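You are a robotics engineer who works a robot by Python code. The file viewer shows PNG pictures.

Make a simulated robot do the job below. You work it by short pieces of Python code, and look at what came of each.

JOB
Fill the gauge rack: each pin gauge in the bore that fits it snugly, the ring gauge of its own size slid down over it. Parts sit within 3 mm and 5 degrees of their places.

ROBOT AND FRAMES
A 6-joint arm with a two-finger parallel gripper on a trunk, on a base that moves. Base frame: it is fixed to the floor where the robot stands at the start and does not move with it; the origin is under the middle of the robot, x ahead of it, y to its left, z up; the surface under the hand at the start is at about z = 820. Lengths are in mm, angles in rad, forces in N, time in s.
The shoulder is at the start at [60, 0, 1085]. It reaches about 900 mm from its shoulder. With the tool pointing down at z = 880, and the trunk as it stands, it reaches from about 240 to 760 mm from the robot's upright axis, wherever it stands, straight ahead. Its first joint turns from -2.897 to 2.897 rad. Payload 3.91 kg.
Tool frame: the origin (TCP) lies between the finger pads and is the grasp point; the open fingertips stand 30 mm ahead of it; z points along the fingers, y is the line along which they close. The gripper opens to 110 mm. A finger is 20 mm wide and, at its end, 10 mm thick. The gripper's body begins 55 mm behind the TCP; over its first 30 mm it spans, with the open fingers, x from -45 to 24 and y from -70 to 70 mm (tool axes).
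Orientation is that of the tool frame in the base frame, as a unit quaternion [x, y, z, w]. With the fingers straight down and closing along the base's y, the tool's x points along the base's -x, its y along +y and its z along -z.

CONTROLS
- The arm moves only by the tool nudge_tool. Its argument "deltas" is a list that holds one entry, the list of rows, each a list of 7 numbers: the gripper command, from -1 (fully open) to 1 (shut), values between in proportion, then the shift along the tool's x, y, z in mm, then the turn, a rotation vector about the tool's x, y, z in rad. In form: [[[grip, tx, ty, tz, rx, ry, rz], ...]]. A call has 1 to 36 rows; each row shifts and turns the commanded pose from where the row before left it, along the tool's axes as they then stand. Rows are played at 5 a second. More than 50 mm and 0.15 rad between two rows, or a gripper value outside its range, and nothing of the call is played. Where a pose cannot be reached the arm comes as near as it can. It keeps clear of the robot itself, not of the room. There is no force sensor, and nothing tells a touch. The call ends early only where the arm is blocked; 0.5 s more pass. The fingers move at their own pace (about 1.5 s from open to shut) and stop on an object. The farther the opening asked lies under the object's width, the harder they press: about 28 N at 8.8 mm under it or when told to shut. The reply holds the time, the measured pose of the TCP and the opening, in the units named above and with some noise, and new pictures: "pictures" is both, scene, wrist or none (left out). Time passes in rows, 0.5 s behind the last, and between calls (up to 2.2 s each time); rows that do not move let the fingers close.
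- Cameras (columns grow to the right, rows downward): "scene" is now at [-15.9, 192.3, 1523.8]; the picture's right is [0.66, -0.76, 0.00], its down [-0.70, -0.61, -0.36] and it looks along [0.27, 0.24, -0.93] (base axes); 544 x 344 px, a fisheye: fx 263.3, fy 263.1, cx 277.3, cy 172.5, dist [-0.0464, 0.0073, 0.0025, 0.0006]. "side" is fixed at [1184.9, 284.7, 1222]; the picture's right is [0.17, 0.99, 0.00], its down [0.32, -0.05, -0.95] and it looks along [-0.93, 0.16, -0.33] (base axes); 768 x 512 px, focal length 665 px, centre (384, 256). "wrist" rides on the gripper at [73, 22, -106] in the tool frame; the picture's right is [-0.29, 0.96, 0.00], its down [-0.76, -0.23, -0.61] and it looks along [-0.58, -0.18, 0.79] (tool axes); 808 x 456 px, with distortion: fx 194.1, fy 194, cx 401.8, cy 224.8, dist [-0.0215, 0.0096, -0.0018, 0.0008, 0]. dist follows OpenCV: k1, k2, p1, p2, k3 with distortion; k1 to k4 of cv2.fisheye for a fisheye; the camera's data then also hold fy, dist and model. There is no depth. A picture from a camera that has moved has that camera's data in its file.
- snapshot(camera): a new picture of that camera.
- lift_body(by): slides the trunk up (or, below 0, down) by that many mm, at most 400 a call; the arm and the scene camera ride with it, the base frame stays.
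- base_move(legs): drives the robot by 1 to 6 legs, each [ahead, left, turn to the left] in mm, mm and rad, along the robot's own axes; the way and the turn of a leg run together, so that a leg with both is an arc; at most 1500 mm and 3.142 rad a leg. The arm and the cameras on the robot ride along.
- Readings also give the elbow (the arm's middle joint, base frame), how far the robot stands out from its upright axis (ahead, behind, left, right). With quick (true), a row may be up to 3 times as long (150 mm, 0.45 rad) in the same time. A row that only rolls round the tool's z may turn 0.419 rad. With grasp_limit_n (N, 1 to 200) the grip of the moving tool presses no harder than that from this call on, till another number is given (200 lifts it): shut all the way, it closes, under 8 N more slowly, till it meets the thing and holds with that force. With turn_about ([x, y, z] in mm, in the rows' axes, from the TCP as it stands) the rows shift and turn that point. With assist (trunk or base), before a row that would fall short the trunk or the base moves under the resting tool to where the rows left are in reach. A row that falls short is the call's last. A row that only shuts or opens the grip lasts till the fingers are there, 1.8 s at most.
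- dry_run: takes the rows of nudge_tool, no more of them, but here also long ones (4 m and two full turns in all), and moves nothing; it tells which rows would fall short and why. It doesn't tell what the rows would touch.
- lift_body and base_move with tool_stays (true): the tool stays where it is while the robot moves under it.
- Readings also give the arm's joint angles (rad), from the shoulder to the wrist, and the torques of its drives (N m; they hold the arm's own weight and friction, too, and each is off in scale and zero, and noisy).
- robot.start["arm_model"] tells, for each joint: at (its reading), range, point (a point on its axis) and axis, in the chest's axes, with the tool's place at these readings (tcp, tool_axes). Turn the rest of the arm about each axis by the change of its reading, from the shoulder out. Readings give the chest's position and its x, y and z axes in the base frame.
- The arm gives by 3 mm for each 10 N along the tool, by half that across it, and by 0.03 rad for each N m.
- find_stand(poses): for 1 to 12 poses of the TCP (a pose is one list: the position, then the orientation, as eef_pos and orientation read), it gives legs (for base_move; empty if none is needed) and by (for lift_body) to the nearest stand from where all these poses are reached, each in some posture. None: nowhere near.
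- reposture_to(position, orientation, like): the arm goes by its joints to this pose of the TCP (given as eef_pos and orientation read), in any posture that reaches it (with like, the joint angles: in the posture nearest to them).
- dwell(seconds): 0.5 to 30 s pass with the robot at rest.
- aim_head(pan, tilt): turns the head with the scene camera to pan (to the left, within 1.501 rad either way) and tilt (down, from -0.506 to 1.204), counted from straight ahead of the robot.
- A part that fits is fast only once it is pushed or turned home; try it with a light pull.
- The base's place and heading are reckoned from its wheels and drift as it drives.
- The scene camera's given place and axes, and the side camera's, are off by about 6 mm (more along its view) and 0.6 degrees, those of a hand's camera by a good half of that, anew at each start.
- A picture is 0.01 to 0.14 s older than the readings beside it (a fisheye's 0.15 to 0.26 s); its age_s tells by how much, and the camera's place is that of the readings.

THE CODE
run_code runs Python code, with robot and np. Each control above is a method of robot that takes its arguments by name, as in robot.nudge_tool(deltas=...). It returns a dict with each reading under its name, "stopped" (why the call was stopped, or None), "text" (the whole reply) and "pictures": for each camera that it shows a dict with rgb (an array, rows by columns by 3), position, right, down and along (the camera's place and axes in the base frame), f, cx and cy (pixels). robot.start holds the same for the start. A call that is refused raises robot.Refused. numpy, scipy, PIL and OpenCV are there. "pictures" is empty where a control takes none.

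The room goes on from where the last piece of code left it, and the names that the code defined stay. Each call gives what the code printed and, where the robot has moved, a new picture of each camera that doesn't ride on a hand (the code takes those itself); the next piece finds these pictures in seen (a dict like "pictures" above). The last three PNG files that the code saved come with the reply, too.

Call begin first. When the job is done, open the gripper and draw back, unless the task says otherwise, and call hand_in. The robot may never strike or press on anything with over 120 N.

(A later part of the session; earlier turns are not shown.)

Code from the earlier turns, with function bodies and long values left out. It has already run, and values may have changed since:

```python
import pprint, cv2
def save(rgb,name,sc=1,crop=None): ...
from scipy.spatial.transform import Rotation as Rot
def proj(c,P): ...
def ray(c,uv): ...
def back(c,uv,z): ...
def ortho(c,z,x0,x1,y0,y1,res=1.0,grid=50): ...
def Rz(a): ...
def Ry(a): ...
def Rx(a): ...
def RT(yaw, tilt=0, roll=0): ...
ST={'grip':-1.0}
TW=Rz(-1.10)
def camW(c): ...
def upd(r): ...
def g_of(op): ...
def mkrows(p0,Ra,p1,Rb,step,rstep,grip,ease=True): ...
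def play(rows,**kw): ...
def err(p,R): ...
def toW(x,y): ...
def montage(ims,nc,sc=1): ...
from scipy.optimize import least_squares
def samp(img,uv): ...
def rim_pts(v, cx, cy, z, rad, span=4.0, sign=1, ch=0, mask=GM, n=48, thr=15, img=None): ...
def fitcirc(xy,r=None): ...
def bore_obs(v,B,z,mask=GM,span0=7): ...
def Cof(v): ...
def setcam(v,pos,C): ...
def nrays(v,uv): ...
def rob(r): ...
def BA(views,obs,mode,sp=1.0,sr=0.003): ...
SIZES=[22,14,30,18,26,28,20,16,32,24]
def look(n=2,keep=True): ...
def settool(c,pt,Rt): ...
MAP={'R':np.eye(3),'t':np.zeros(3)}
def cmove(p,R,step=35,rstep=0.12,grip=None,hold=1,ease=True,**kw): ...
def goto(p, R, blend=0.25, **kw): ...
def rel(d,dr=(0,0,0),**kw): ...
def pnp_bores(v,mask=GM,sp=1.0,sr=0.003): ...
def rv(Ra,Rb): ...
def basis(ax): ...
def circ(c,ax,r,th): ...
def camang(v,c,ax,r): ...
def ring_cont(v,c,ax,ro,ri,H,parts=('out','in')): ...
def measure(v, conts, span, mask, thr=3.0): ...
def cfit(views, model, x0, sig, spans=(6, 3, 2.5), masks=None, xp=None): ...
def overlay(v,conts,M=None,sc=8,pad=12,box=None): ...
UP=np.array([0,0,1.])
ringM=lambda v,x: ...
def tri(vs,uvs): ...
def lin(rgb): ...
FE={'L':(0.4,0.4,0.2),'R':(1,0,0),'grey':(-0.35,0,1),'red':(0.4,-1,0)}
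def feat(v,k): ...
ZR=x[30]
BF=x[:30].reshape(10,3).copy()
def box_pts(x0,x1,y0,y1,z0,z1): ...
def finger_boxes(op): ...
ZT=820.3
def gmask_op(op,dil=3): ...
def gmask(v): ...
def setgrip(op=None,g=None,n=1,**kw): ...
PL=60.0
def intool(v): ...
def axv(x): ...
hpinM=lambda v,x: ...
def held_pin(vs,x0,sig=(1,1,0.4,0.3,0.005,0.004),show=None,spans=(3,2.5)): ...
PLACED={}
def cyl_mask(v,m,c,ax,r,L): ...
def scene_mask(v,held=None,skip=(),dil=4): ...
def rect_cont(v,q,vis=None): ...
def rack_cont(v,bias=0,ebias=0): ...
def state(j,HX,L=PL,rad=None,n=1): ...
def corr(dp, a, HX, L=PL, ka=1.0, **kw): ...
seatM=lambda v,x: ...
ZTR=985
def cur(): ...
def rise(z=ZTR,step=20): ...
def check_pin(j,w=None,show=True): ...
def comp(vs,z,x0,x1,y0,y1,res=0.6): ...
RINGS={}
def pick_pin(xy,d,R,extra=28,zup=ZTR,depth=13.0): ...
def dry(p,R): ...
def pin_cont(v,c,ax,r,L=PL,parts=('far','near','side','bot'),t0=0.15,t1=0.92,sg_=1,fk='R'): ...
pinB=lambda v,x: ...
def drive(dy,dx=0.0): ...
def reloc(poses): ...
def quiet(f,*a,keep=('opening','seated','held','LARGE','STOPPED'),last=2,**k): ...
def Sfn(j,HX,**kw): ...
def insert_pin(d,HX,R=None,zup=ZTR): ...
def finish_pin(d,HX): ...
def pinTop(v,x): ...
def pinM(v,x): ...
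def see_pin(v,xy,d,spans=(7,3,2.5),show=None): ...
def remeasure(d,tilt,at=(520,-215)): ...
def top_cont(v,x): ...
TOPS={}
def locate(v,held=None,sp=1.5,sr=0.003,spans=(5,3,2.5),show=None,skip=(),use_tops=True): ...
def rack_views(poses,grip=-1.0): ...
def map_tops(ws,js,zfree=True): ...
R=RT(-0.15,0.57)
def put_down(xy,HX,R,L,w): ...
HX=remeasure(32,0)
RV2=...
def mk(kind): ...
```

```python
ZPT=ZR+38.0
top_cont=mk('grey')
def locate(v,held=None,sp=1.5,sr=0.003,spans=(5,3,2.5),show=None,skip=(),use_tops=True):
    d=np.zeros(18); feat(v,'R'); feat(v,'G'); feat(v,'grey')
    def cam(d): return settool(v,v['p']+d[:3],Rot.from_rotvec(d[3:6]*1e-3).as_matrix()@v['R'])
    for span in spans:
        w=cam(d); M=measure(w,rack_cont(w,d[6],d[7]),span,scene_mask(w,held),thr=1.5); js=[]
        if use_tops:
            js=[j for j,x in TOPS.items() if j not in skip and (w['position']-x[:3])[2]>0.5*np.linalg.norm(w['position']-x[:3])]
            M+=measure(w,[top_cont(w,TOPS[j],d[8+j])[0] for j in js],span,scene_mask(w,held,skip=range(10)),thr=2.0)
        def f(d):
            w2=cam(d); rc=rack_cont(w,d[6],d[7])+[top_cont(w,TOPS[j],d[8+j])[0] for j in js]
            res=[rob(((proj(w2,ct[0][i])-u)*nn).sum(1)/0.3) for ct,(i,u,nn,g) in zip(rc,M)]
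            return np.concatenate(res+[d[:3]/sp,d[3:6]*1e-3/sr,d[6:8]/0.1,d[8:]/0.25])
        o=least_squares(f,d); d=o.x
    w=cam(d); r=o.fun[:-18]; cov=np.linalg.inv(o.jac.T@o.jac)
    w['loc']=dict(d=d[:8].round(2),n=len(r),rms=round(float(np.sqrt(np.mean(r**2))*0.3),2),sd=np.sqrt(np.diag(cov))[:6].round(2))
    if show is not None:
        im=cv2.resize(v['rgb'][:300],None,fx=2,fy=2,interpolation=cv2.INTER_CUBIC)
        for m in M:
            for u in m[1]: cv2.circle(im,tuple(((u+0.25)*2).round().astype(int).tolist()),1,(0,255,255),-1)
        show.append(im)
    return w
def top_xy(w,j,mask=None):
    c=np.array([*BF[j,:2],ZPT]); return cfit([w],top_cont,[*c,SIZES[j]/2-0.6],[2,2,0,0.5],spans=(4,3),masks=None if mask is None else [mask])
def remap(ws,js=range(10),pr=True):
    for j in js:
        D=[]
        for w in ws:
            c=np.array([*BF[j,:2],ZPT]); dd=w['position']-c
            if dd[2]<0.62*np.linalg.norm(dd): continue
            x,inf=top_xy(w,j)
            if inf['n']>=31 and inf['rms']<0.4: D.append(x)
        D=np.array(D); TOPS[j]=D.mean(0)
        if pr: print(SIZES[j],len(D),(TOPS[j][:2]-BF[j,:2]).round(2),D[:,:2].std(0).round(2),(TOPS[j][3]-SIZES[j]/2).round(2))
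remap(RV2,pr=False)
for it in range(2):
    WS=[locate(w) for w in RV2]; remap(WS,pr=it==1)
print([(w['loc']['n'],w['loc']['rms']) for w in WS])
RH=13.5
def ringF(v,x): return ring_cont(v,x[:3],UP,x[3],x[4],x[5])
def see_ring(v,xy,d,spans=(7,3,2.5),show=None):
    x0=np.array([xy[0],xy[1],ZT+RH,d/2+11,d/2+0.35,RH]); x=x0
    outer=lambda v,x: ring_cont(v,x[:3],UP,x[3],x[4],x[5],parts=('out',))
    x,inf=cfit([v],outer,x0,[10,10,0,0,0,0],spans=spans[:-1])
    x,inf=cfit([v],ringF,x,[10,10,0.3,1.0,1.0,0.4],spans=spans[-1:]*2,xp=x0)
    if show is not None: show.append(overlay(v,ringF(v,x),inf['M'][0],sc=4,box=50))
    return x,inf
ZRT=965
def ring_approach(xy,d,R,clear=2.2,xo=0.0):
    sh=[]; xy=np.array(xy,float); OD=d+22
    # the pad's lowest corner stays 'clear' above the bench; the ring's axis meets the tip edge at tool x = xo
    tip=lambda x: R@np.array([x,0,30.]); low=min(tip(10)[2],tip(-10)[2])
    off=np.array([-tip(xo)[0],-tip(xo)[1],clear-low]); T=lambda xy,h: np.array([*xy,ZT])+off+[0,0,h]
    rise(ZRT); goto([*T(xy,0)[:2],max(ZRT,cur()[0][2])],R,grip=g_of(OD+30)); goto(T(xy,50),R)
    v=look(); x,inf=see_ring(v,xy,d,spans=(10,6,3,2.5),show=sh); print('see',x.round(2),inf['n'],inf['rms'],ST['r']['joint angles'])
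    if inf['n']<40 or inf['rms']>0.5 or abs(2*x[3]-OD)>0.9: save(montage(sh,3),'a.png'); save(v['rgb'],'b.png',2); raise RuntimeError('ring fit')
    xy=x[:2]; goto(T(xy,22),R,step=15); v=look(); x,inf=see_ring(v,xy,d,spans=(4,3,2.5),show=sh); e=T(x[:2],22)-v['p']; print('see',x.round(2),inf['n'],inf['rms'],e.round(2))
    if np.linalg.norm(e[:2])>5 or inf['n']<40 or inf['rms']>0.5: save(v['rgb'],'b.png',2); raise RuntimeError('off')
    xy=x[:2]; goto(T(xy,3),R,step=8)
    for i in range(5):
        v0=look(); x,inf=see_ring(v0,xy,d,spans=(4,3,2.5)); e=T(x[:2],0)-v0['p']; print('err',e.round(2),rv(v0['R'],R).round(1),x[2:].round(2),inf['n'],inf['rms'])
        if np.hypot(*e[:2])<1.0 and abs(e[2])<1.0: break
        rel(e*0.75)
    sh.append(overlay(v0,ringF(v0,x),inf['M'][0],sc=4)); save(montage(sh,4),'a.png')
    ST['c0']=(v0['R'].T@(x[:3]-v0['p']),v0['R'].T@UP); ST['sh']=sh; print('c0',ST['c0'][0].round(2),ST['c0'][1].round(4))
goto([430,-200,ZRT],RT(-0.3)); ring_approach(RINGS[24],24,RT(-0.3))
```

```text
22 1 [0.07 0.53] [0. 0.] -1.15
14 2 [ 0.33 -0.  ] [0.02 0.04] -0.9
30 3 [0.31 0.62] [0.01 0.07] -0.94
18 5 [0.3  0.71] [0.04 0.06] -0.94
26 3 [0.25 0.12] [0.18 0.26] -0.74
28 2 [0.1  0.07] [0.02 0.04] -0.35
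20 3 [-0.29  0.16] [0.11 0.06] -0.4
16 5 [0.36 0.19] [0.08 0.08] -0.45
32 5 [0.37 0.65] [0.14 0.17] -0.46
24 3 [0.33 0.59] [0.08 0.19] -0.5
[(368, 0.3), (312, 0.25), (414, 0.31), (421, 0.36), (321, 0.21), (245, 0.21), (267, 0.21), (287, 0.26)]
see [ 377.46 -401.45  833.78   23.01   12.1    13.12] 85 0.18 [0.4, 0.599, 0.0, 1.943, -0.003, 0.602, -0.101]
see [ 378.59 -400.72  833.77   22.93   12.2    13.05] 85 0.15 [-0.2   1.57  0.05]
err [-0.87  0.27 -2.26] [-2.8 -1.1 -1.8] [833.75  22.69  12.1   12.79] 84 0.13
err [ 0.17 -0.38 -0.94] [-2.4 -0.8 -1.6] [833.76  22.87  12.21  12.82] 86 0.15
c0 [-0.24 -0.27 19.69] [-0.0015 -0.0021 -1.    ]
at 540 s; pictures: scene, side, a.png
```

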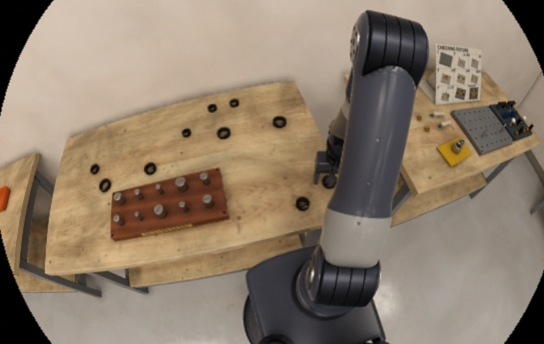

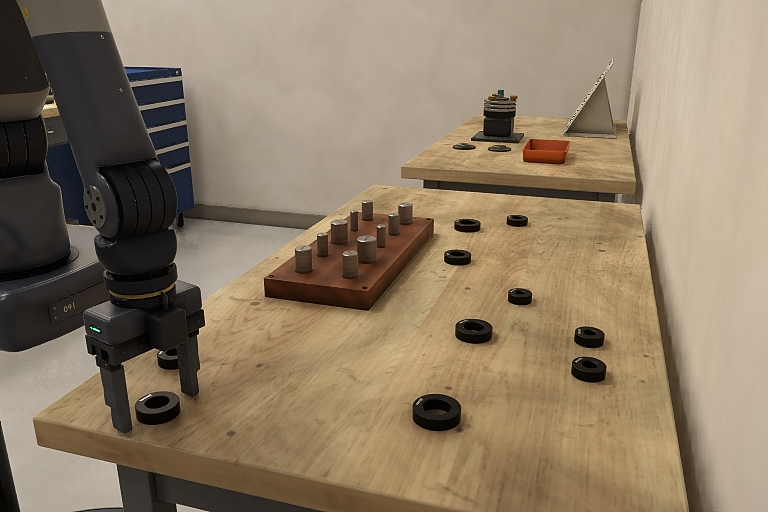

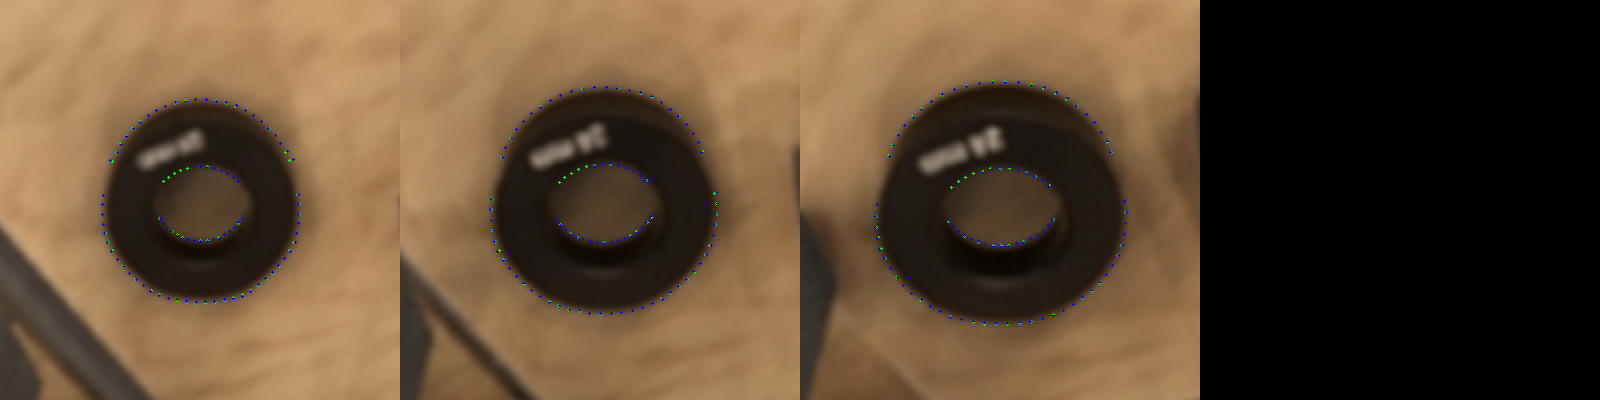

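```python
hringM=lambda v,x: ring_cont(v,x[:3],axv(x),x[3],x[6],x[7])
def held_ring(v,d,show=None,x0=None):
    c0,a0=ST['c0']; w=intool(v)
    xp=[c0[0],0.4,c0[2],d/2+11,-a0[0]/a0[2],0,d/2+0.45,12.8]
    x,inf=cfit([w],hringM,xp if x0 is None else x0,[1,0.7,0.4,0.15,0.01,0.005,0.3,0.4],spans=(3,2.5),masks=[gmask_op(v['open'],2)],xp=xp)
    if show is not None: show.append(overlay(w,hringM(w,x),inf['M'][0],sc=4,box=50))
    print('held',x.round(3),'bottom',(x[:3]-axv(x)*x[7]).round(2),inf['n'],inf['rms'],ST['open'])
    return x,inf
def ring_close(d,zup=ZRT):
    OD=d+22; setgrip(OD+6); setgrip(g=1.0); print('opening',ST['open'])
    if abs(ST['open']-(OD-0.9))>1.0: raise RuntimeError('width')
    sh=ST['sh'][-1:]
    rel([0,0,20],step=8); held_ring(look(),d,sh); rel([0,0,zup-cur()[0][2]],step=25); x,inf=held_ring(look(),d,sh); save(montage(sh,3),'a.png')
    return x
HR=ring_close(24)
goto([480,-220,ZRT],RT(0)); sh=[]; HR,inf=held_ring(look(),24,sh); save(sh[0],'b.png')
```

```text
opening 44.7
held [-0.158  0.433 19.905 22.853 -0.001 -0.001 12.333 12.881] bottom [-0.14  0.44 32.79] 67 0.12 44.7
held [-0.234  0.45  19.943 22.825 -0.004 -0.002 12.273 12.912] bottom [-0.18  0.47 32.85] 71 0.25 44.7
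held [-0.226  0.441 19.937 22.841 -0.002 -0.001 12.249 12.805] bottom [-0.2   0.46 32.74] 71 0.09 44.7
at 548 s; pictures: scene, side, a.png, b.png
```

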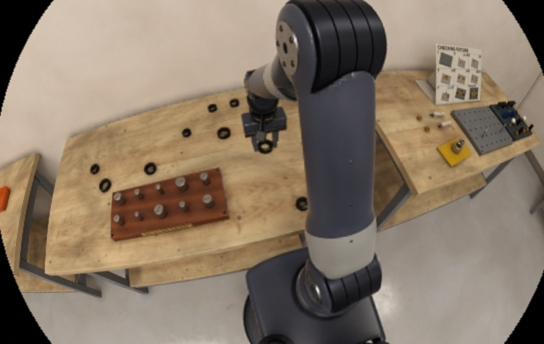

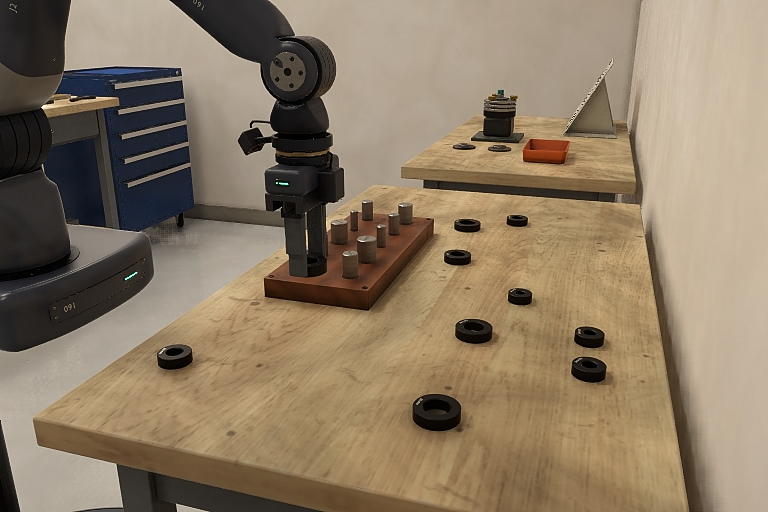

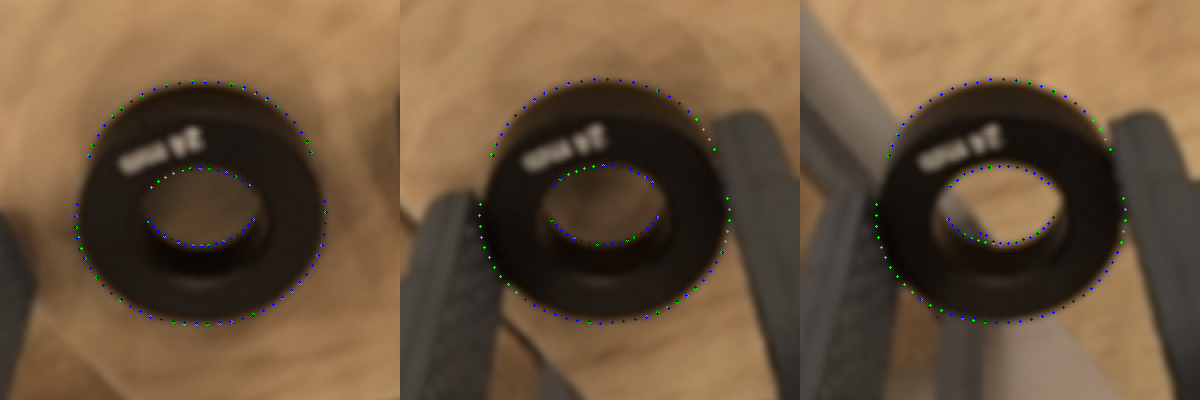

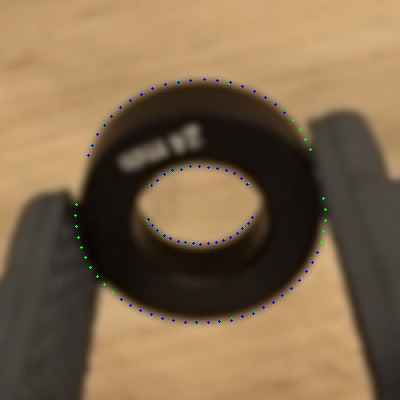

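```python
RB=0.9   # chamfer below the ring's outline
def ring_geom(HR): return HR[:3]-axv(HR)*(HR[7]+RB), axv(HR), (HR[:3]+axv(HR)*1.0,axv(HR),HR[3]+0.3,HR[7]+2)
def SR(j,HR):
    bt,ax,held=ring_geom(HR)
    def S(tag):
        w=locate(look(1,keep=False),held=held,skip=(j,)); ST['v']=w; tp=np.array([*TOPS[j][:2],ZPT])
        b=w['p']+w['R']@bt-tp; a=w['R']@ax; cb=MAP['R']@(ST['cp']+ST['cR']@bt)+MAP['t']-tp; o=b-cb; L=w['loc']
        print(tag,b.round(2),a[:2].round(4),o.round(2),L['n'],L['rms'],L['sd'][:3],ST['r']['joint torques'][1])
        if L['rms']>0.48 or L['n']<50 or L['sd'][:2].max()>0.5: raise RuntimeError('locate')
        return b,a,o
    return S
def ring_above(d,HR,R):
    j=SIZES.index(d); bt,ax,held=ring_geom(HR); S=SR(j,HR); fw=-R[:,0]*[1,1,0]; fw/=np.linalg.norm(fw)
    tgt=lambda gap: np.array([*TOPS[j][:2],ZPT+gap])-R@bt; sft=fw*(d*0.85+14)
    rise(ZRT); goto([*(tgt(0)+sft)[:2],ZRT],R); goto(tgt(16)+sft,R,step=15)
    w=locate(look(),held=held,skip=(j,)); x,inf=top_xy(w,j,scene_mask(w,held,skip=range(10),dil=3)); print('top',(x[:2]-TOPS[j][:2]).round(2),(x[3]-d/2).round(2),inf['n'],inf['rms'],w['loc']['rms'])
    ST['sh']=[overlay(w,top_cont(w,x),inf['M'][0],sc=4,box=50)]
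    if inf['n']<22 or inf['rms']>0.45 or np.linalg.norm(x[:2]-TOPS[j][:2])>1.5: save(w['rgb'],'a.png',2); raise RuntimeError('top')
    TOPS[j]=0.3*TOPS[j]+0.7*x
    goto(tgt(16),R,step=15)
    b,a,o=S('high'); corr([-b[0]*.7,-b[1]*.7,8-b[2]],a,HR,L=HR[7],ka=0.7,step=6)
    b,a,o=S('mid'); corr([-b[0]*.6,-b[1]*.6,3-b[2]],a,HR,L=HR[7],ka=0.4,step=6)
def ring_down(d,HR,stop=None):
    j=SIZES.index(d); S=SR(j,HR)
    for attempt in range(4):
        b,a,o=S('low'); oz=[o[2]]
        for i in range(5):
            if np.hypot(*b[:2])<0.45 or b[2]<1.0: break
            rel([-b[0]*.5,-b[1]*.5,0.5*(2.2-b[2])]); b,a,o=S('low'); oz.append(o[2])
        o0=np.mean(oz); ok=False
        for i in range(26):
            k=0.4 if b[2]>-0.5 else 0.15
            dz=-2.3 if b[2]>-6 else (-6 if b[2]>-27 else -3 if b[2]>-34 else -1.7)
            if b[2]>-3.5 and o[2]-o0>1.0: k=0.7; dz=-0.4
            rel([-b[0]*k,-b[1]*k,dz]); b,a,o=S('  down')
            if stop is not None and b[2]<stop: return b,o0
            if b[2]<-36.3 and o[2]-o0>1.6: ok=True;break
            if b[2]<-40.5: raise RuntimeError('too deep')
            if o[2]-o0>3.3: break
        if ok: break
        if b[2]<-5: raise RuntimeError('jam')
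        print('LARGE lag at rim, retry'); rel([0,0,(o[2]-o0)+3.0-b[2]])
    else: raise RuntimeError('no entry')
    rel([0,0,o[2]-o0-0.3]); ring_release(d)
def ring_release(d):
    j=SIZES.index(d); setgrip(d+22+4); setgrip(d+22+12); rel([0,0,60],step=12); PLACED[j]='ring'
    w=locate(look(),skip=(j,)); x,inf=top_xy(w,j); print('seated ring',d,'pin top',(x[:2]-BF[j,:2]).round(2),inf['n'],inf['rms'])
    if inf['n']>28 and inf['rms']<0.4: TOPS[j]=x
    ST['sh'].append(overlay(w,ring_cont(w,np.array([*x[:2],ZR+RH]),UP,d/2+11,d/2,12.8,parts=('out',)),sc=4,box=50)); save(montage(ST['sh'],len(ST['sh'])),'b.png')
ring_above(24,HR,RT(0.2)); SR(9,HR)('low'); sh=[]; locate(ST['v'],held=ring_geom(HR)[2],skip=(9,),show=sh); save(sh[0],'a.png'); save(ST['sh'][0],'b.png')
```

```text
top [0.06 0.  ] -0.23 34 0.13 0.24
high [-1.43  0.52 16.54] [0.0041 0.0023] [-1.36  0.21  0.32] 293 0.29 [0.06 0.04 0.1 ] -17.33
mid [0.43 0.09 8.7 ] [0.0025 0.0016] [-0.5   0.14  1.02] 286 0.3 [0.05 0.04 0.1 ] -17.61
low [ 0.54 -1.    3.12] [0.0035 0.0023] [-0.14 -0.89  1.14] 283 0.31 [0.05 0.04 0.09] -17.75
at 555 s; pictures: scene, side, a.png, b.png
```

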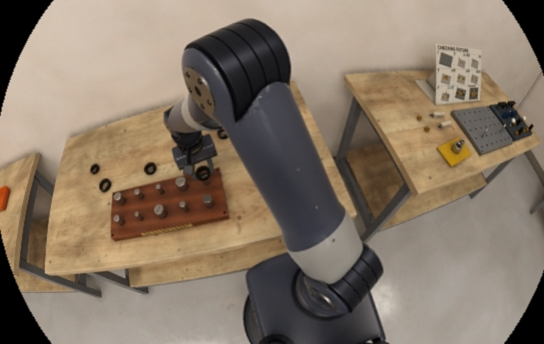

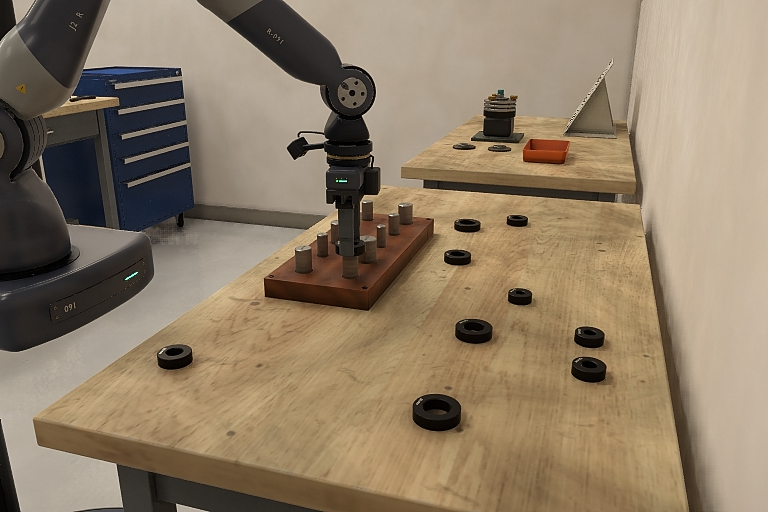

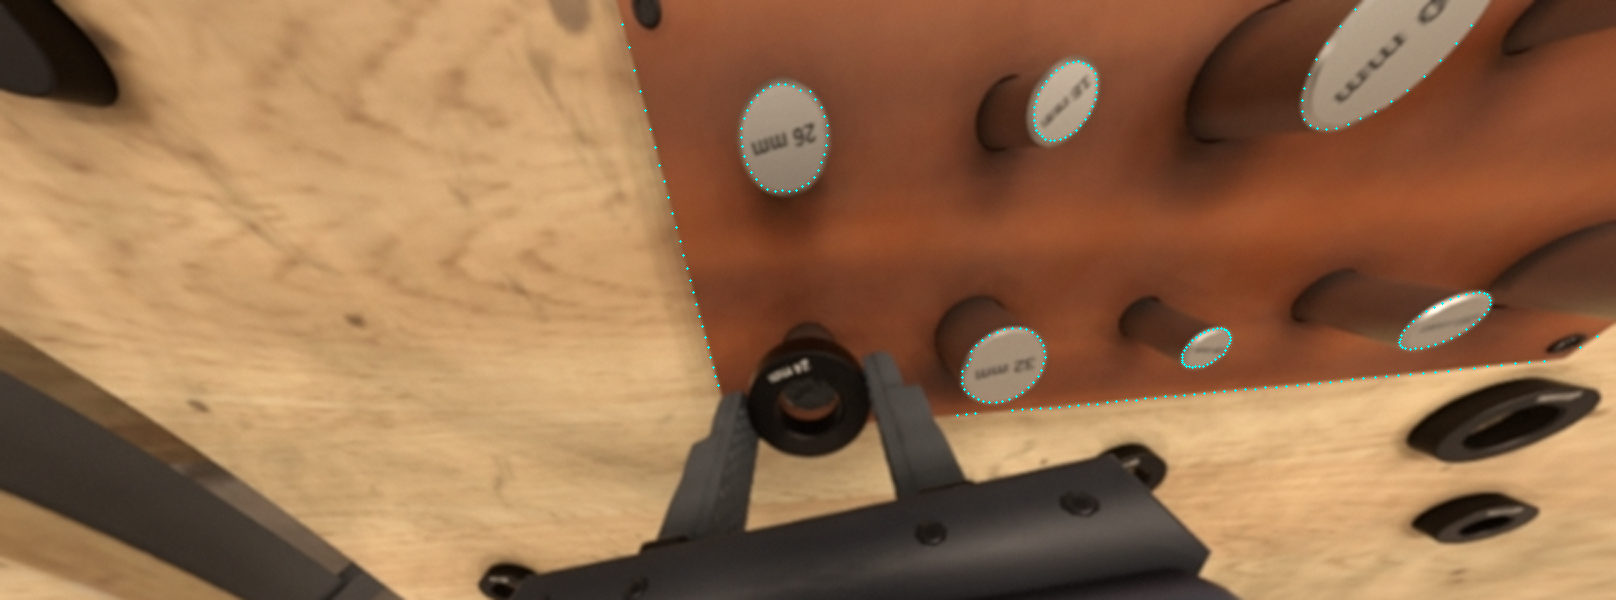

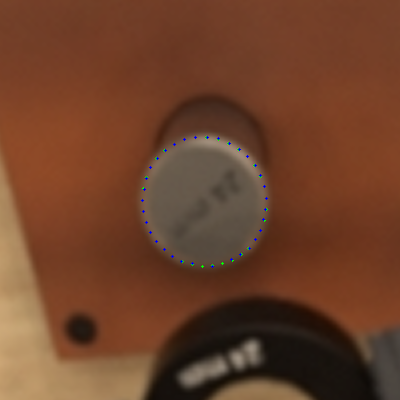

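```python
ring_down(24,HR)
```

```text
low [ 0.54 -0.97  3.12] [0.0033 0.0024] [-0.13 -0.86  1.14] 283 0.29 [0.05 0.04 0.09] -17.75
low [-0.13 -0.73  3.03] [0.003  0.0022] [-0.53 -1.11  1.51] 284 0.32 [0.05 0.04 0.1 ] -17.55
low [-0.02 -0.69  3.1 ] [0.003  0.0019] [-0.49 -1.43  2.  ] 283 0.32 [0.05 0.04 0.1 ] -17.36
low [0.16 0.48 1.63] [0.003  0.0019] [-0.32 -0.61  0.97] 284 0.32 [0.05 0.04 0.09] -17.65
low [ 0.25 -0.48  1.46] [0.0024 0.0024] [-0.15 -1.33  0.52] 283 0.31 [0.05 0.04 0.09] -17.83
low [ 0.31 -0.44  1.48] [0.0022 0.0021] [ 0.03 -1.53  0.17] 283 0.31 [0.05 0.04 0.09] -17.28
  down [-0.24 -0.16 -0.82] [0.002  0.0019] [-0.39 -1.43  0.16] 280 0.32 [0.04 0.04 0.09] -17.18
  down [-0.58 -0.09 -3.26] [ 0.0038 -0.0016] [-0.76 -1.38  0.02] 244 0.31 [0.04 0.04 0.1 ] -17.37
  down [-0.13 -0.05 -5.33] [ 0.004  -0.0007] [-0.4  -1.36  0.26] 242 0.31 [0.04 0.04 0.1 ] -17.25
  down [ 0.27 -0.19 -7.72] [ 0.0054 -0.0023] [-0.02 -1.5   0.16] 240 0.3 [0.04 0.04 0.1 ] -17.4
  down [ -0.05   0.26 -13.4 ] [-0.0031 -0.0027] [-0.3  -1.08  0.49] 239 0.33 [0.04 0.04 0.09] -17.87
  down [  0.2    0.15 -18.72] [-0.0031 -0.0019] [-0.06 -1.15  1.16] 236 0.33 [0.04 0.04 0.09] -17.8
  down [ -0.38   0.22 -24.94] [-0.007  -0.0039] [-0.61 -1.06  0.94] 233 0.36 [0.03 0.04 0.09] -17.46
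  down [ -0.44   0.15 -30.7 ] [-0.0094  0.0005] [-0.72 -1.1   1.18] 219 0.38 [0.03 0.04 0.09] -17.33
  down [ -0.39   0.15 -33.7 ] [-0.0111  0.0023] [-0.74 -1.07  1.18] 208 0.37 [0.03 0.03 0.09] -17.41
  down [ -0.07   0.13 -36.73] [-0.0125  0.0034] [-0.48 -1.07  1.16] 196 0.28 [0.02 0.03 0.09] -17.71
  down [ -0.03   0.12 -36.93] [-0.0149  0.0041] [-0.45 -1.06  2.66] 196 0.25 [0.02 0.03 0.09] -16.22
seated ring 24 pin top [0.11 0.48] 36 0.11
at 568 s; pictures: scene, side, b.png
```

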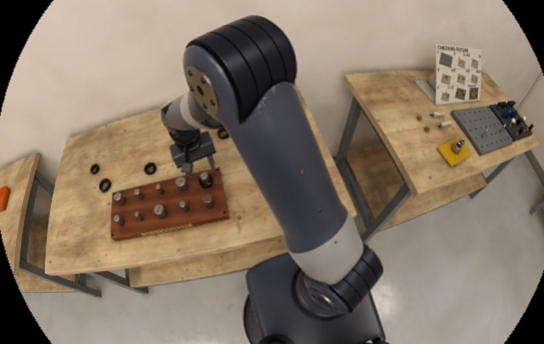

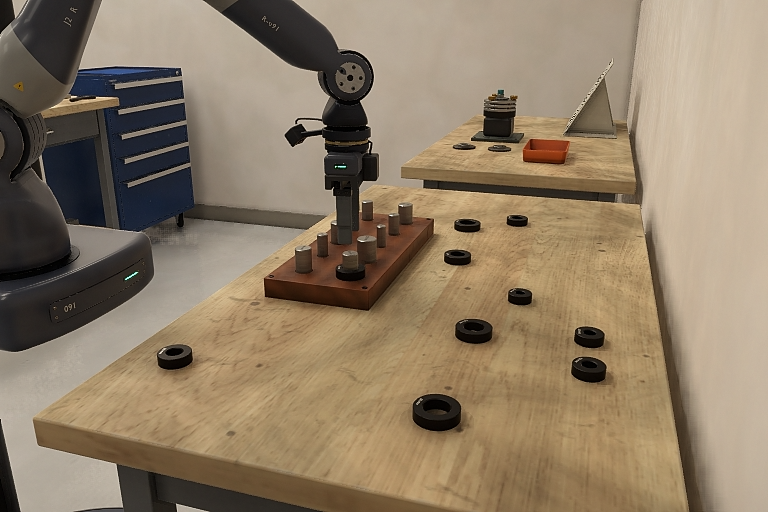

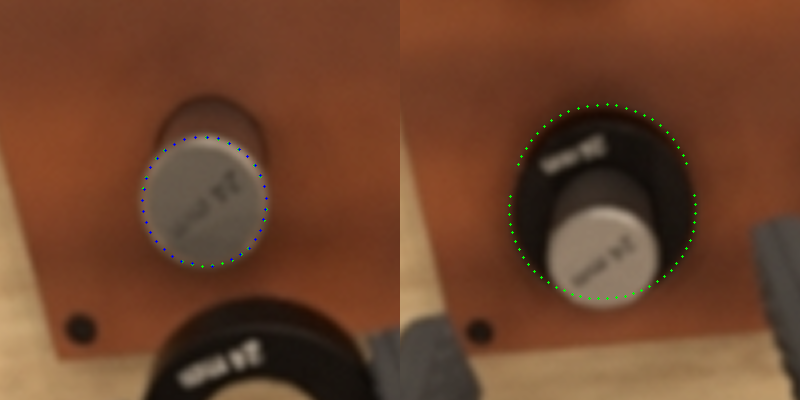

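```python
def ring_down(d,HR):
    j=SIZES.index(d); S=SR(j,HR)
    for attempt in range(4):
        b,a,o=S('low'); oz=[o[2]]
        for i in range(5):
            if np.hypot(*b[:2])<0.55 or b[2]<1.0: break
            rel([-b[0]*.5,-b[1]*.5,0.5*(2.2-b[2])]); b,a,o=S('low'); oz.append(o[2])
        o0=np.mean(oz); ok=False; ol=[]
        for i in range(26):
            k=0.4 if b[2]>-0.5 else 0.1
            dz=-2.3 if b[2]>-6 else (-6 if b[2]>-27 else -3 if b[2]>-34 else -1.7)
            if b[2]>-3.5 and o[2]-o0>1.0: k=0.7; dz=-0.4
            bz=b[2]; rel([-b[0]*k,-b[1]*k,dz]); b,a,o=S('  down')
            if b[2]<-35.7 and o[2]-o0>1.8 and bz-b[2]<0.6: ok=True;break
            if b[2]<-40.5: raise RuntimeError('too deep')
            if o[2]-o0>(3.3 if b[2]>-35.7 else 5): break
        if ok: break
        if b[2]<-5: raise RuntimeError('jam')
        print('LARGE lag at rim, retry'); rel([0,0,(o[2]-o0)+3.0-b[2]])
    else: raise RuntimeError('no entry')
    rel([0,0,o[2]-o0-0.8]); ring_release(d)
def do_ring(d,Rp,Ri,at=None):
    quiet(ring_approach,RINGS[d],d,Rp,keep=('see','LARGE','STOPPED'),last=1); HR=quiet(ring_close,d,last=0)
    if at is not None:
        goto([*at,ZRT],RT(0)); HR,inf=held_ring(look(),d)
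    ST['HR']=HR
    quiet(ring_above,d,HR,Ri,keep=('top','LARGE','STOPPED'),last=0); quiet(ring_down,d,HR,last=3)
do_ring(30,RT(0),RT(0.5),at=(500,-220))
```

```text
see [ 667.06 -315.16  833.8    25.97   15.25   13.45] 82 0.17 [0.084, 1.112, 0.0, 0.88, 0.007, 1.15, -0.086]
see [ 666.74 -315.09  833.79   25.95   15.28   13.31] 83 0.15 [-1.14  0.93 -1.3 ]
err [-0.05 -0.35  0.52] [-1.5 -1.4  0.5] [833.76  25.75  15.17  12.97] 86 0.17
c0 [ 0.08 -0.32 18.22] [-0.0014 -0.0015 -1.    ] 
[6 lines]
opening 51.0
held [ 0.176  0.418 18.553 25.807  0.003 -0.002 15.263 12.91 ] bottom [ 0.13  0.44 31.46] 73 0.13 51.0
held [ 0.167  0.444 18.583 25.808  0.005 -0.    15.2   12.754] bottom [ 0.11  0.45 31.34] 74 0.11 51.0 
[3 lines]
held [ 0.178  0.422 18.565 25.817  0.004 -0.001 15.218 12.767] bottom [ 0.13  0.44 31.33] 74 0.1 51.0
top [-0.2  -0.22] -0.5 34 0.25 0.36
mid [1.21 0.51 7.74] [-0.0014  0.0014] [ 0.85  0.47 -0.24] 236 0.33 [0.07 0.07 0.05] -19.2 
[3 lines]
  down [ -0.52  -0.43 -37.12] [-0.0032  0.0019] [ 0.41 -0.31  0.43] 111 0.41 [0.13 0.08 0.06] -17.73
  down [ -0.42  -0.37 -37.23] [-0.0036  0.0027] [ 0.46 -0.29  2.02] 111 0.41 [0.14 0.09 0.06] -15.93
  down [ -0.45  -0.46 -37.27] [-0.0039  0.0022] [ 0.38 -0.42  3.68] 111 0.39 [0.13 0.08 0.06] -13.87
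seated ring 30 pin top [-0.46  0.39] 36 0.18 
[17 lines]
at 607 s; pictures: scene, side, a.png, b.png
```

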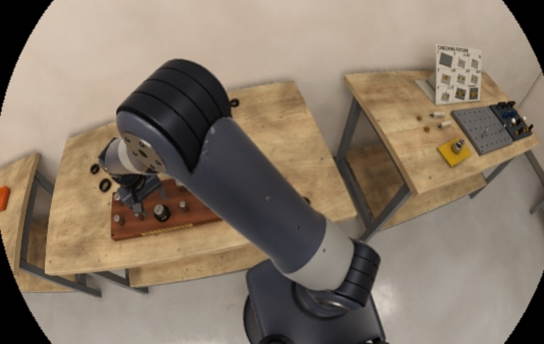

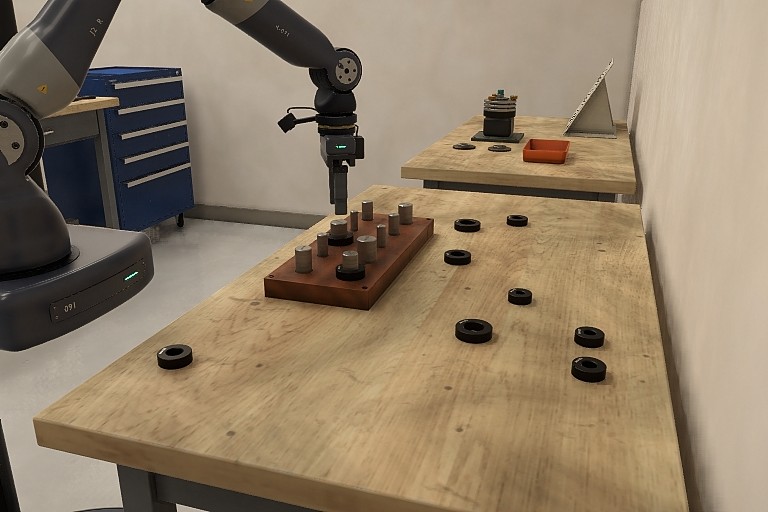

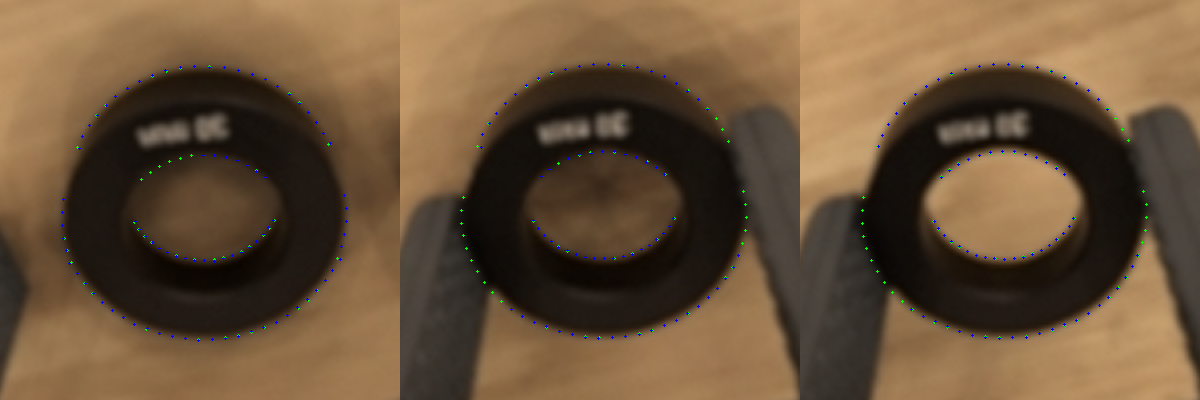

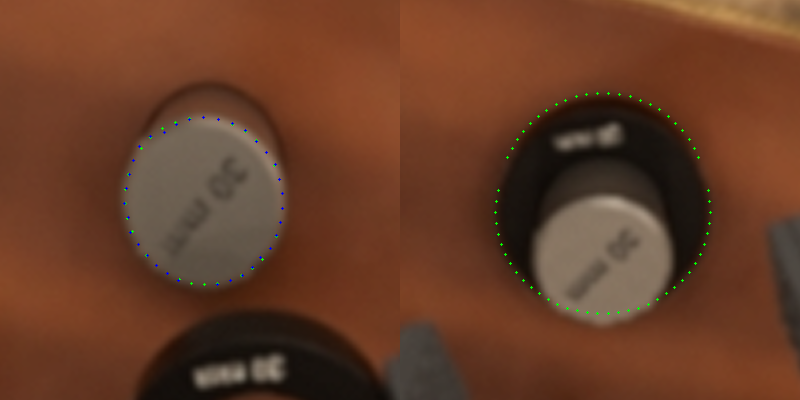

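```python
rise(ZRT); goto([430,-150,ZRT],RT(0.8)); dry([326,-294,ZRT],RT(0.8))
do_ring(20,RT(0.8),RT(0.5),at=(500,-220))
```

```text
every row is in reach
see [ 326.67 -294.3   833.79   21.03   10.18   13.35] 88 0.16 [0.113, 0.487, 0.0, 2.187, 0.003, 0.466, -0.92]
see [ 327.09 -294.97  833.79   20.96   10.27   13.28] 88 0.18 [ 0.02 -0.49 -1.  ]
err [-0.73  0.2  -0.48] [0.8 0.1 3.5] [833.77  20.85  10.23  13.09] 88 0.19
c0 [ 0.38  0.66 19.2 ] [-0.0005  0.0006 -1.    ] 
[5 lines]
opening 40.8
held [-0.098  0.396 19.291 20.916  0.004 -0.    10.231 12.834] bottom [-0.15  0.4  32.12] 69 0.15 40.8
held [-0.139  0.395 19.306 20.899  0.002  0.    10.255 12.813] bottom [-0.16  0.39 32.12] 69 0.08 40.8 
[3 lines]
held [-0.158  0.372 19.294 20.895  0.002  0.    10.304 12.869] bottom [-0.18  0.37 32.16] 69 0.07 40.8
top [0.09 0.09] -0.32 36 0.16 0.29
mid [-0.05 -1.22  7.61] [-0.0023  0.0043] [ 0.08 -1.14 -0.88] 351 0.37 [0.04 0.04 0.04] -22.73 
[3 lines]
  down [  0.64   0.21 -37.17] [-0.0021 -0.0029] [ 1.02 -0.73 -0.85] 231 0.42 [0.02 0.02 0.04] -23.87
  down [  0.43   0.25 -37.38] [-0.0031 -0.0027] [ 0.88 -0.67  0.64] 231 0.41 [0.02 0.02 0.04] -21.52
  down [  0.41   0.31 -37.34] [-0.0045 -0.0014] [ 0.9  -0.58  2.38] 231 0.41 [0.02 0.02 0.04] -19.91
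seated ring 20 pin top [-0.15  0.32] 36 0.13 
[15 lines]
at 648 s; pictures: scene, side, a.png, b.png
```

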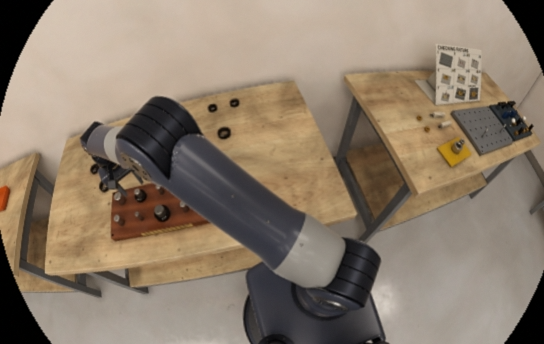

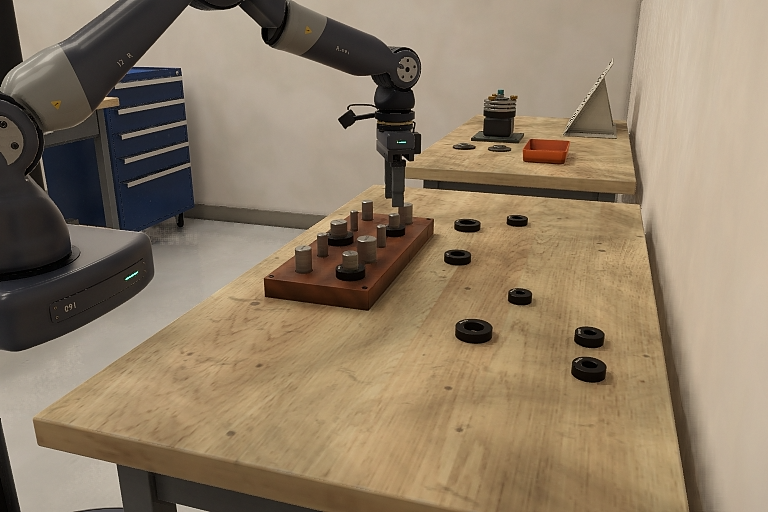

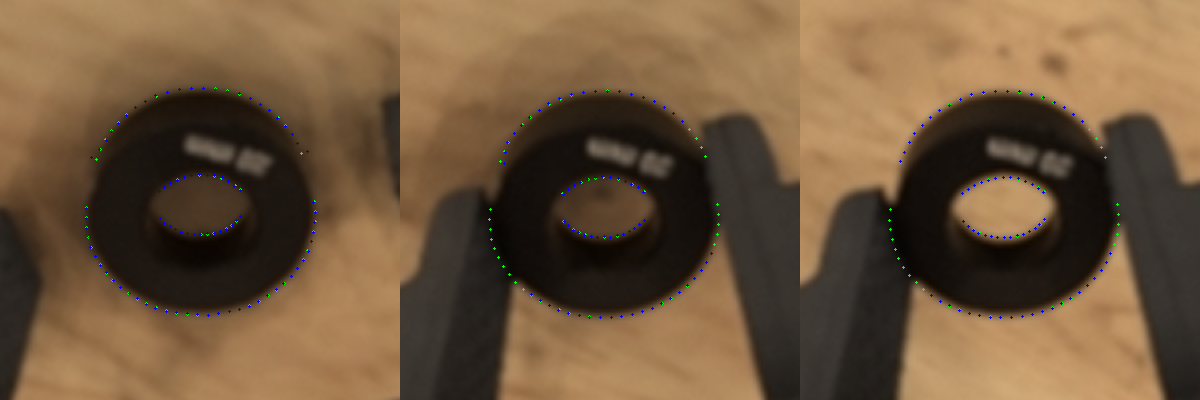

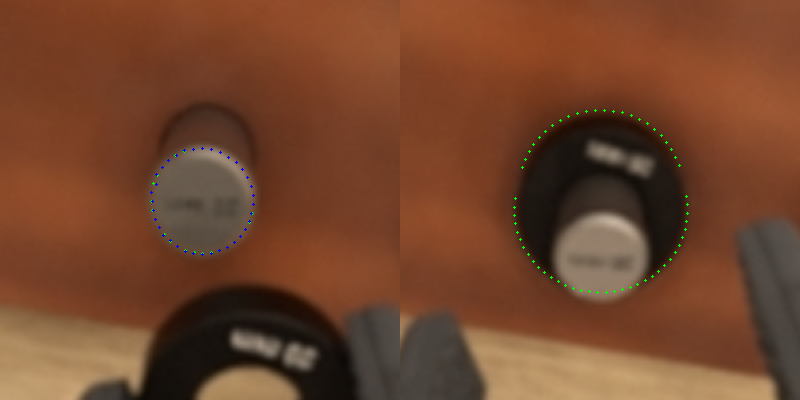

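```python
def reloc(poses):
    A=[];B=[];ya=[];out=[]
    for p,R in poses:
        goto(p,R); v=look(); sh=[]; w=locate(v,sp=10,sr=0.01,spans=(8,5,3,2.5),show=sh); print(w['loc']); out.append(w)
        if w['loc']['rms']>0.42: save(sh[0],'a.png'); raise RuntimeError('reloc')
        A.append(v['op']);B.append(w['p']);ya.append(Rot.from_matrix(w['R']@v['oR'].T).as_rotvec()[2])
        MAP['R']=Rz(np.mean(ya)); MAP['t']=np.mean(B,0)-MAP['R']@np.mean(A,0)
    x,y,h=ST['r']['robot x, y, heading']
    print('yaw',np.mean(ya).round(4),'t',MAP['t'].round(2),'base in map',(MAP['R']@TW@[x,y,0]+MAP['t']).round(1)); return out
drive(200)
RV3=reloc([([450,60,1010],RT(0.2)),([450,200,990],RT(0.3)),([440,120,990],RT(0))])
do_ring(28,RT(0),RT(0.3),at=(520,-150))
```

```text
t: 655.7
eef_pos: [319.3, 342.0, 1020.0]
orientation: [-0.524, 0.852, 0.001, -0.001]
opening: 53.5
joint angles: [0.157, 0.424, 0.0, 1.707, 0.002, 1.014, -0.157]
joint torques: [-0.01, -12.21, 0.1, -5.63, 0.09, 0.0, 0.0]
elbow: [162.4, 122.7, 1428.1]
trunk travel left (down, up): [-525.0, 65.0]
robot x, y, heading: [62.0, -30.1, 1.106]
stands out: [496.0, 296.0, 296.0, 296.0]
chest position: [62.7, -28.2, 1085.4]
chest axes: [[0.4522, 0.8919, -0.0006], [-0.8919, 0.4522, -0.0004], [-0.0001, 0.0007, 1.0]]
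head pan, tilt: [-0.248, 0.998]
base [  1.3 -68.9   0. ] 0.006 cmd-read [2.1 2.5 0.2]
{'d': array([-0.91,  1.45,  0.22, -1.37,  0.02, -0.4 , -0.  ,  0.17]), 'n': 533, 'rms': 0.24, 'sd': array([0.09, 0.07, 0.06, 0.34, 0.6 , 0.17])}
{'d': array([ 0.26, -0.42,  0.06, -2.84, -1.16,  1.73, -0.  ,  0.  ]), 'n': 553, 'rms': 0.28, 'sd': array([0.07, 0.05, 0.06, 0.29, 0.54, 0.13])}
{'d': array([ 0.45, -0.35, -0.35, -1.73,  1.18, -0.61,  0.  ,  0.09]), 'n': 493, 'rms': 0.23, 'sd': array([0.08, 0.06, 0.05, 0.32, 0.6 , 0.19])}
yaw 0.0009 t [-2.26  1.34 -0.13] base in map [ -0.9 -67.7  -0.1]
see [ 666.75 -104.89  833.79   24.91   14.09   13.33] 85 0.17 [0.07, 1.114, 0.0, 0.881, 0.002, 1.15, -0.063]
see [ 666.9  -105.53  833.79   25.02   14.26   13.3 ] 85 0.16 [-0.41  0.72 -0.55]
err [-0.35  0.92 -0.77] [ 0.3  2.2 -3.8] [833.78  24.82  14.26  13.17] 89 0.18
c0 [ 0.31  0.91 19.5 ] [ 0.0022  0.0003 -1.    ] 
[5 lines]
opening 48.6
held [ 0.229  0.457 19.811 24.813  0.004 -0.    14.204 12.811] bottom [ 0.18  0.46 32.62] 73 0.12 48.6
held [ 0.219  0.429 19.823 24.809  0.003 -0.001 14.165 12.795] bottom [ 0.18  0.44 32.62] 74 0.09 48.6 
[3 lines]
held [ 0.215  0.442 19.8   24.832 -0.001 -0.001 14.177 12.68 ] bottom [ 0.23  0.46 32.48] 74 0.1 48.6
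top [-0.4   0.05] -0.34 26 0.15 0.28
mid [0.11 1.13 5.75] [-0.002 -0.001] [-0.11  0.17 -1.71] 295 0.38 [0.05 0.04 0.1 ] -19.85 
[3 lines]
  down [  0.11  -0.69 -35.8 ] [-0.0002  0.0114] [-0.66 -0.36 -0.51] 223 0.34 [0.02 0.03 0.08] -19.97
  down [  0.3   -0.62 -37.06] [-0.0005  0.0118] [-0.45 -0.36 -0.07] 218 0.3 [0.02 0.03 0.08] -19.93
  down [  0.32  -0.57 -37.41] [-0.0008  0.0094] [-0.41 -0.37  1.28] 221 0.31 [0.02 0.03 0.08] -18.46
seated ring 28 pin top [-0.17 -0.35] 36 0.14 
[16 lines]
at 698 s; pictures: scene, side, a.png, b.png
```

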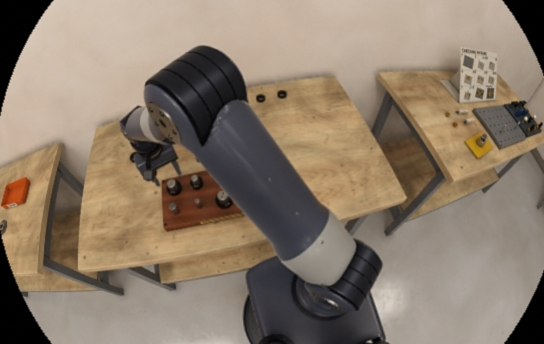

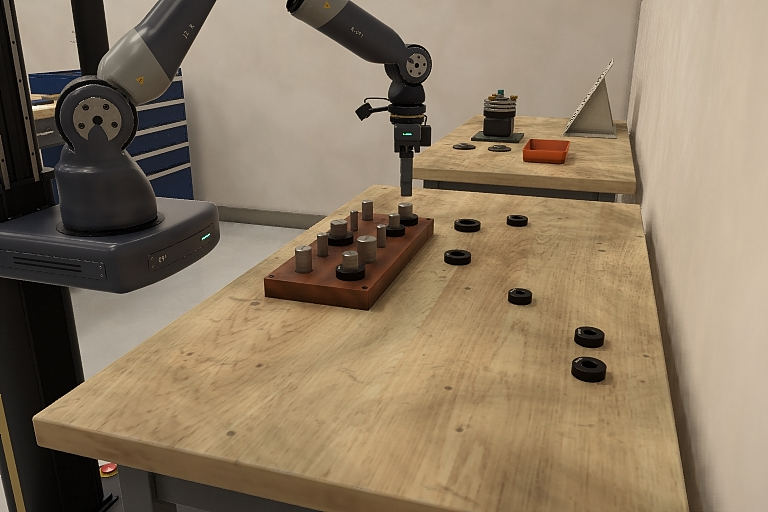

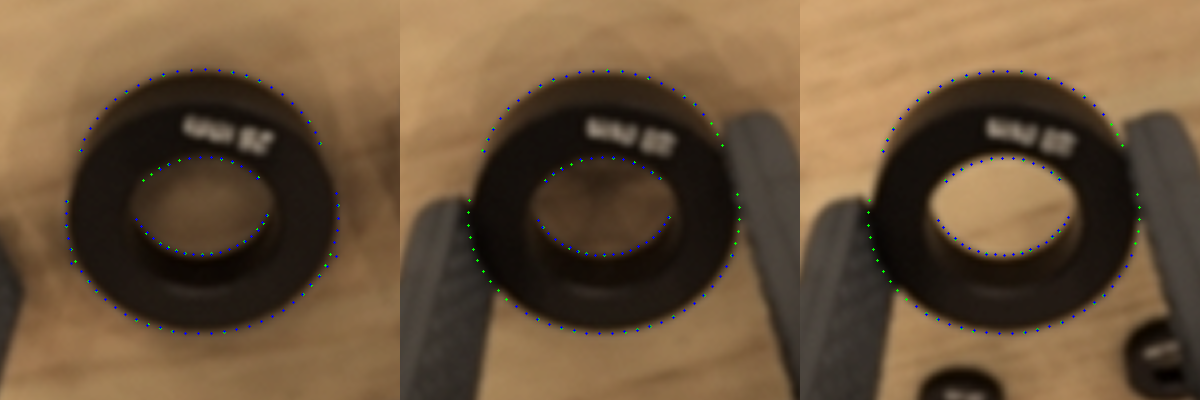

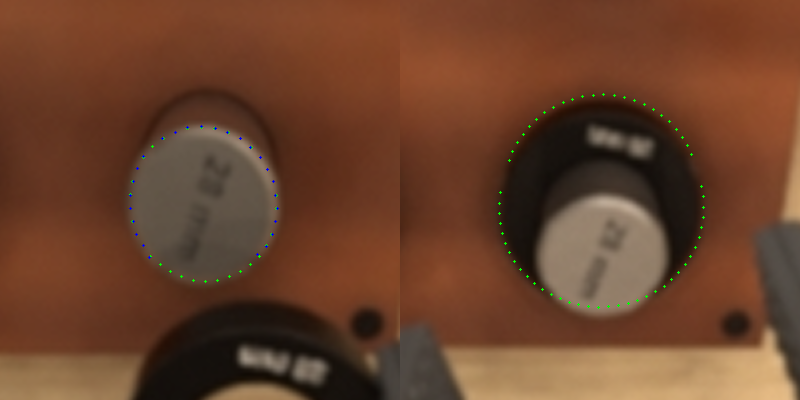

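```python
rise(ZRT); dry([712,34,ZRT],RT(0.15)); do_ring(14,RT(0.15),RT(0.2),at=(580,-100))
```

```text
every row is in reach
see [711.02  33.89 833.8   18.03   7.33  13.52] 70 0.14 [-0.155, 1.285, 0.0, 0.529, 0.002, 1.326, 0.005]
see [710.18  34.89 833.8   17.87   7.43  13.49] 68 0.17 [-0.91 -0.01  0.55]
err [0.19 0.22 0.53] [-2.4 -4.1  1.8] [833.78  17.83   7.52  13.22] 63 0.14
c0 [-0.15  0.25 18.19] [-0.0037 -0.003  -1.    ] 
[6 lines]
opening 35.0
held [-0.161  0.416 18.344 17.873 -0.004 -0.001  7.298 12.775] bottom [-0.11  0.43 31.12] 52 0.11 34.8
held [-0.146  0.425 18.351 17.863 -0.004 -0.001  7.302 12.82 ] bottom [-0.09  0.44 31.17] 60 0.08 34.8 
[3 lines]
held [-0.177  0.441 18.352 17.867 -0.007 -0.     7.28  12.776] bottom [-0.09  0.44 31.13] 60 0.08 34.8
top [0.05 0.1 ] -0.26 25 0.08 0.29
mid [ 1.19 -0.78  8.08] [0.0006 0.0069] [ 1.48 -0.97 -0.11] 233 0.34 [0.06 0.07 0.06] -15.14 
[3 lines]
  down [ -1.1    0.44 -36.17] [-0.0013  0.0074] [ 0.33 -0.22  0.5 ] 92 0.27 [0.06 0.05 0.05] -15.14
  down [ -1.     0.35 -37.18] [0.0012 0.0074] [ 0.32 -0.27  1.19] 90 0.31 [0.07 0.05 0.05] -14.75
  down [ -1.09   0.43 -37.18] [0.0027 0.0055] [ 0.13 -0.15  2.89] 92 0.3 [0.07 0.05 0.05] -14.36
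seated ring 14 pin top [-0.32  0.09] 36 0.11 
[16 lines]
at 735 s; pictures: scene, side, a.png, b.png
```

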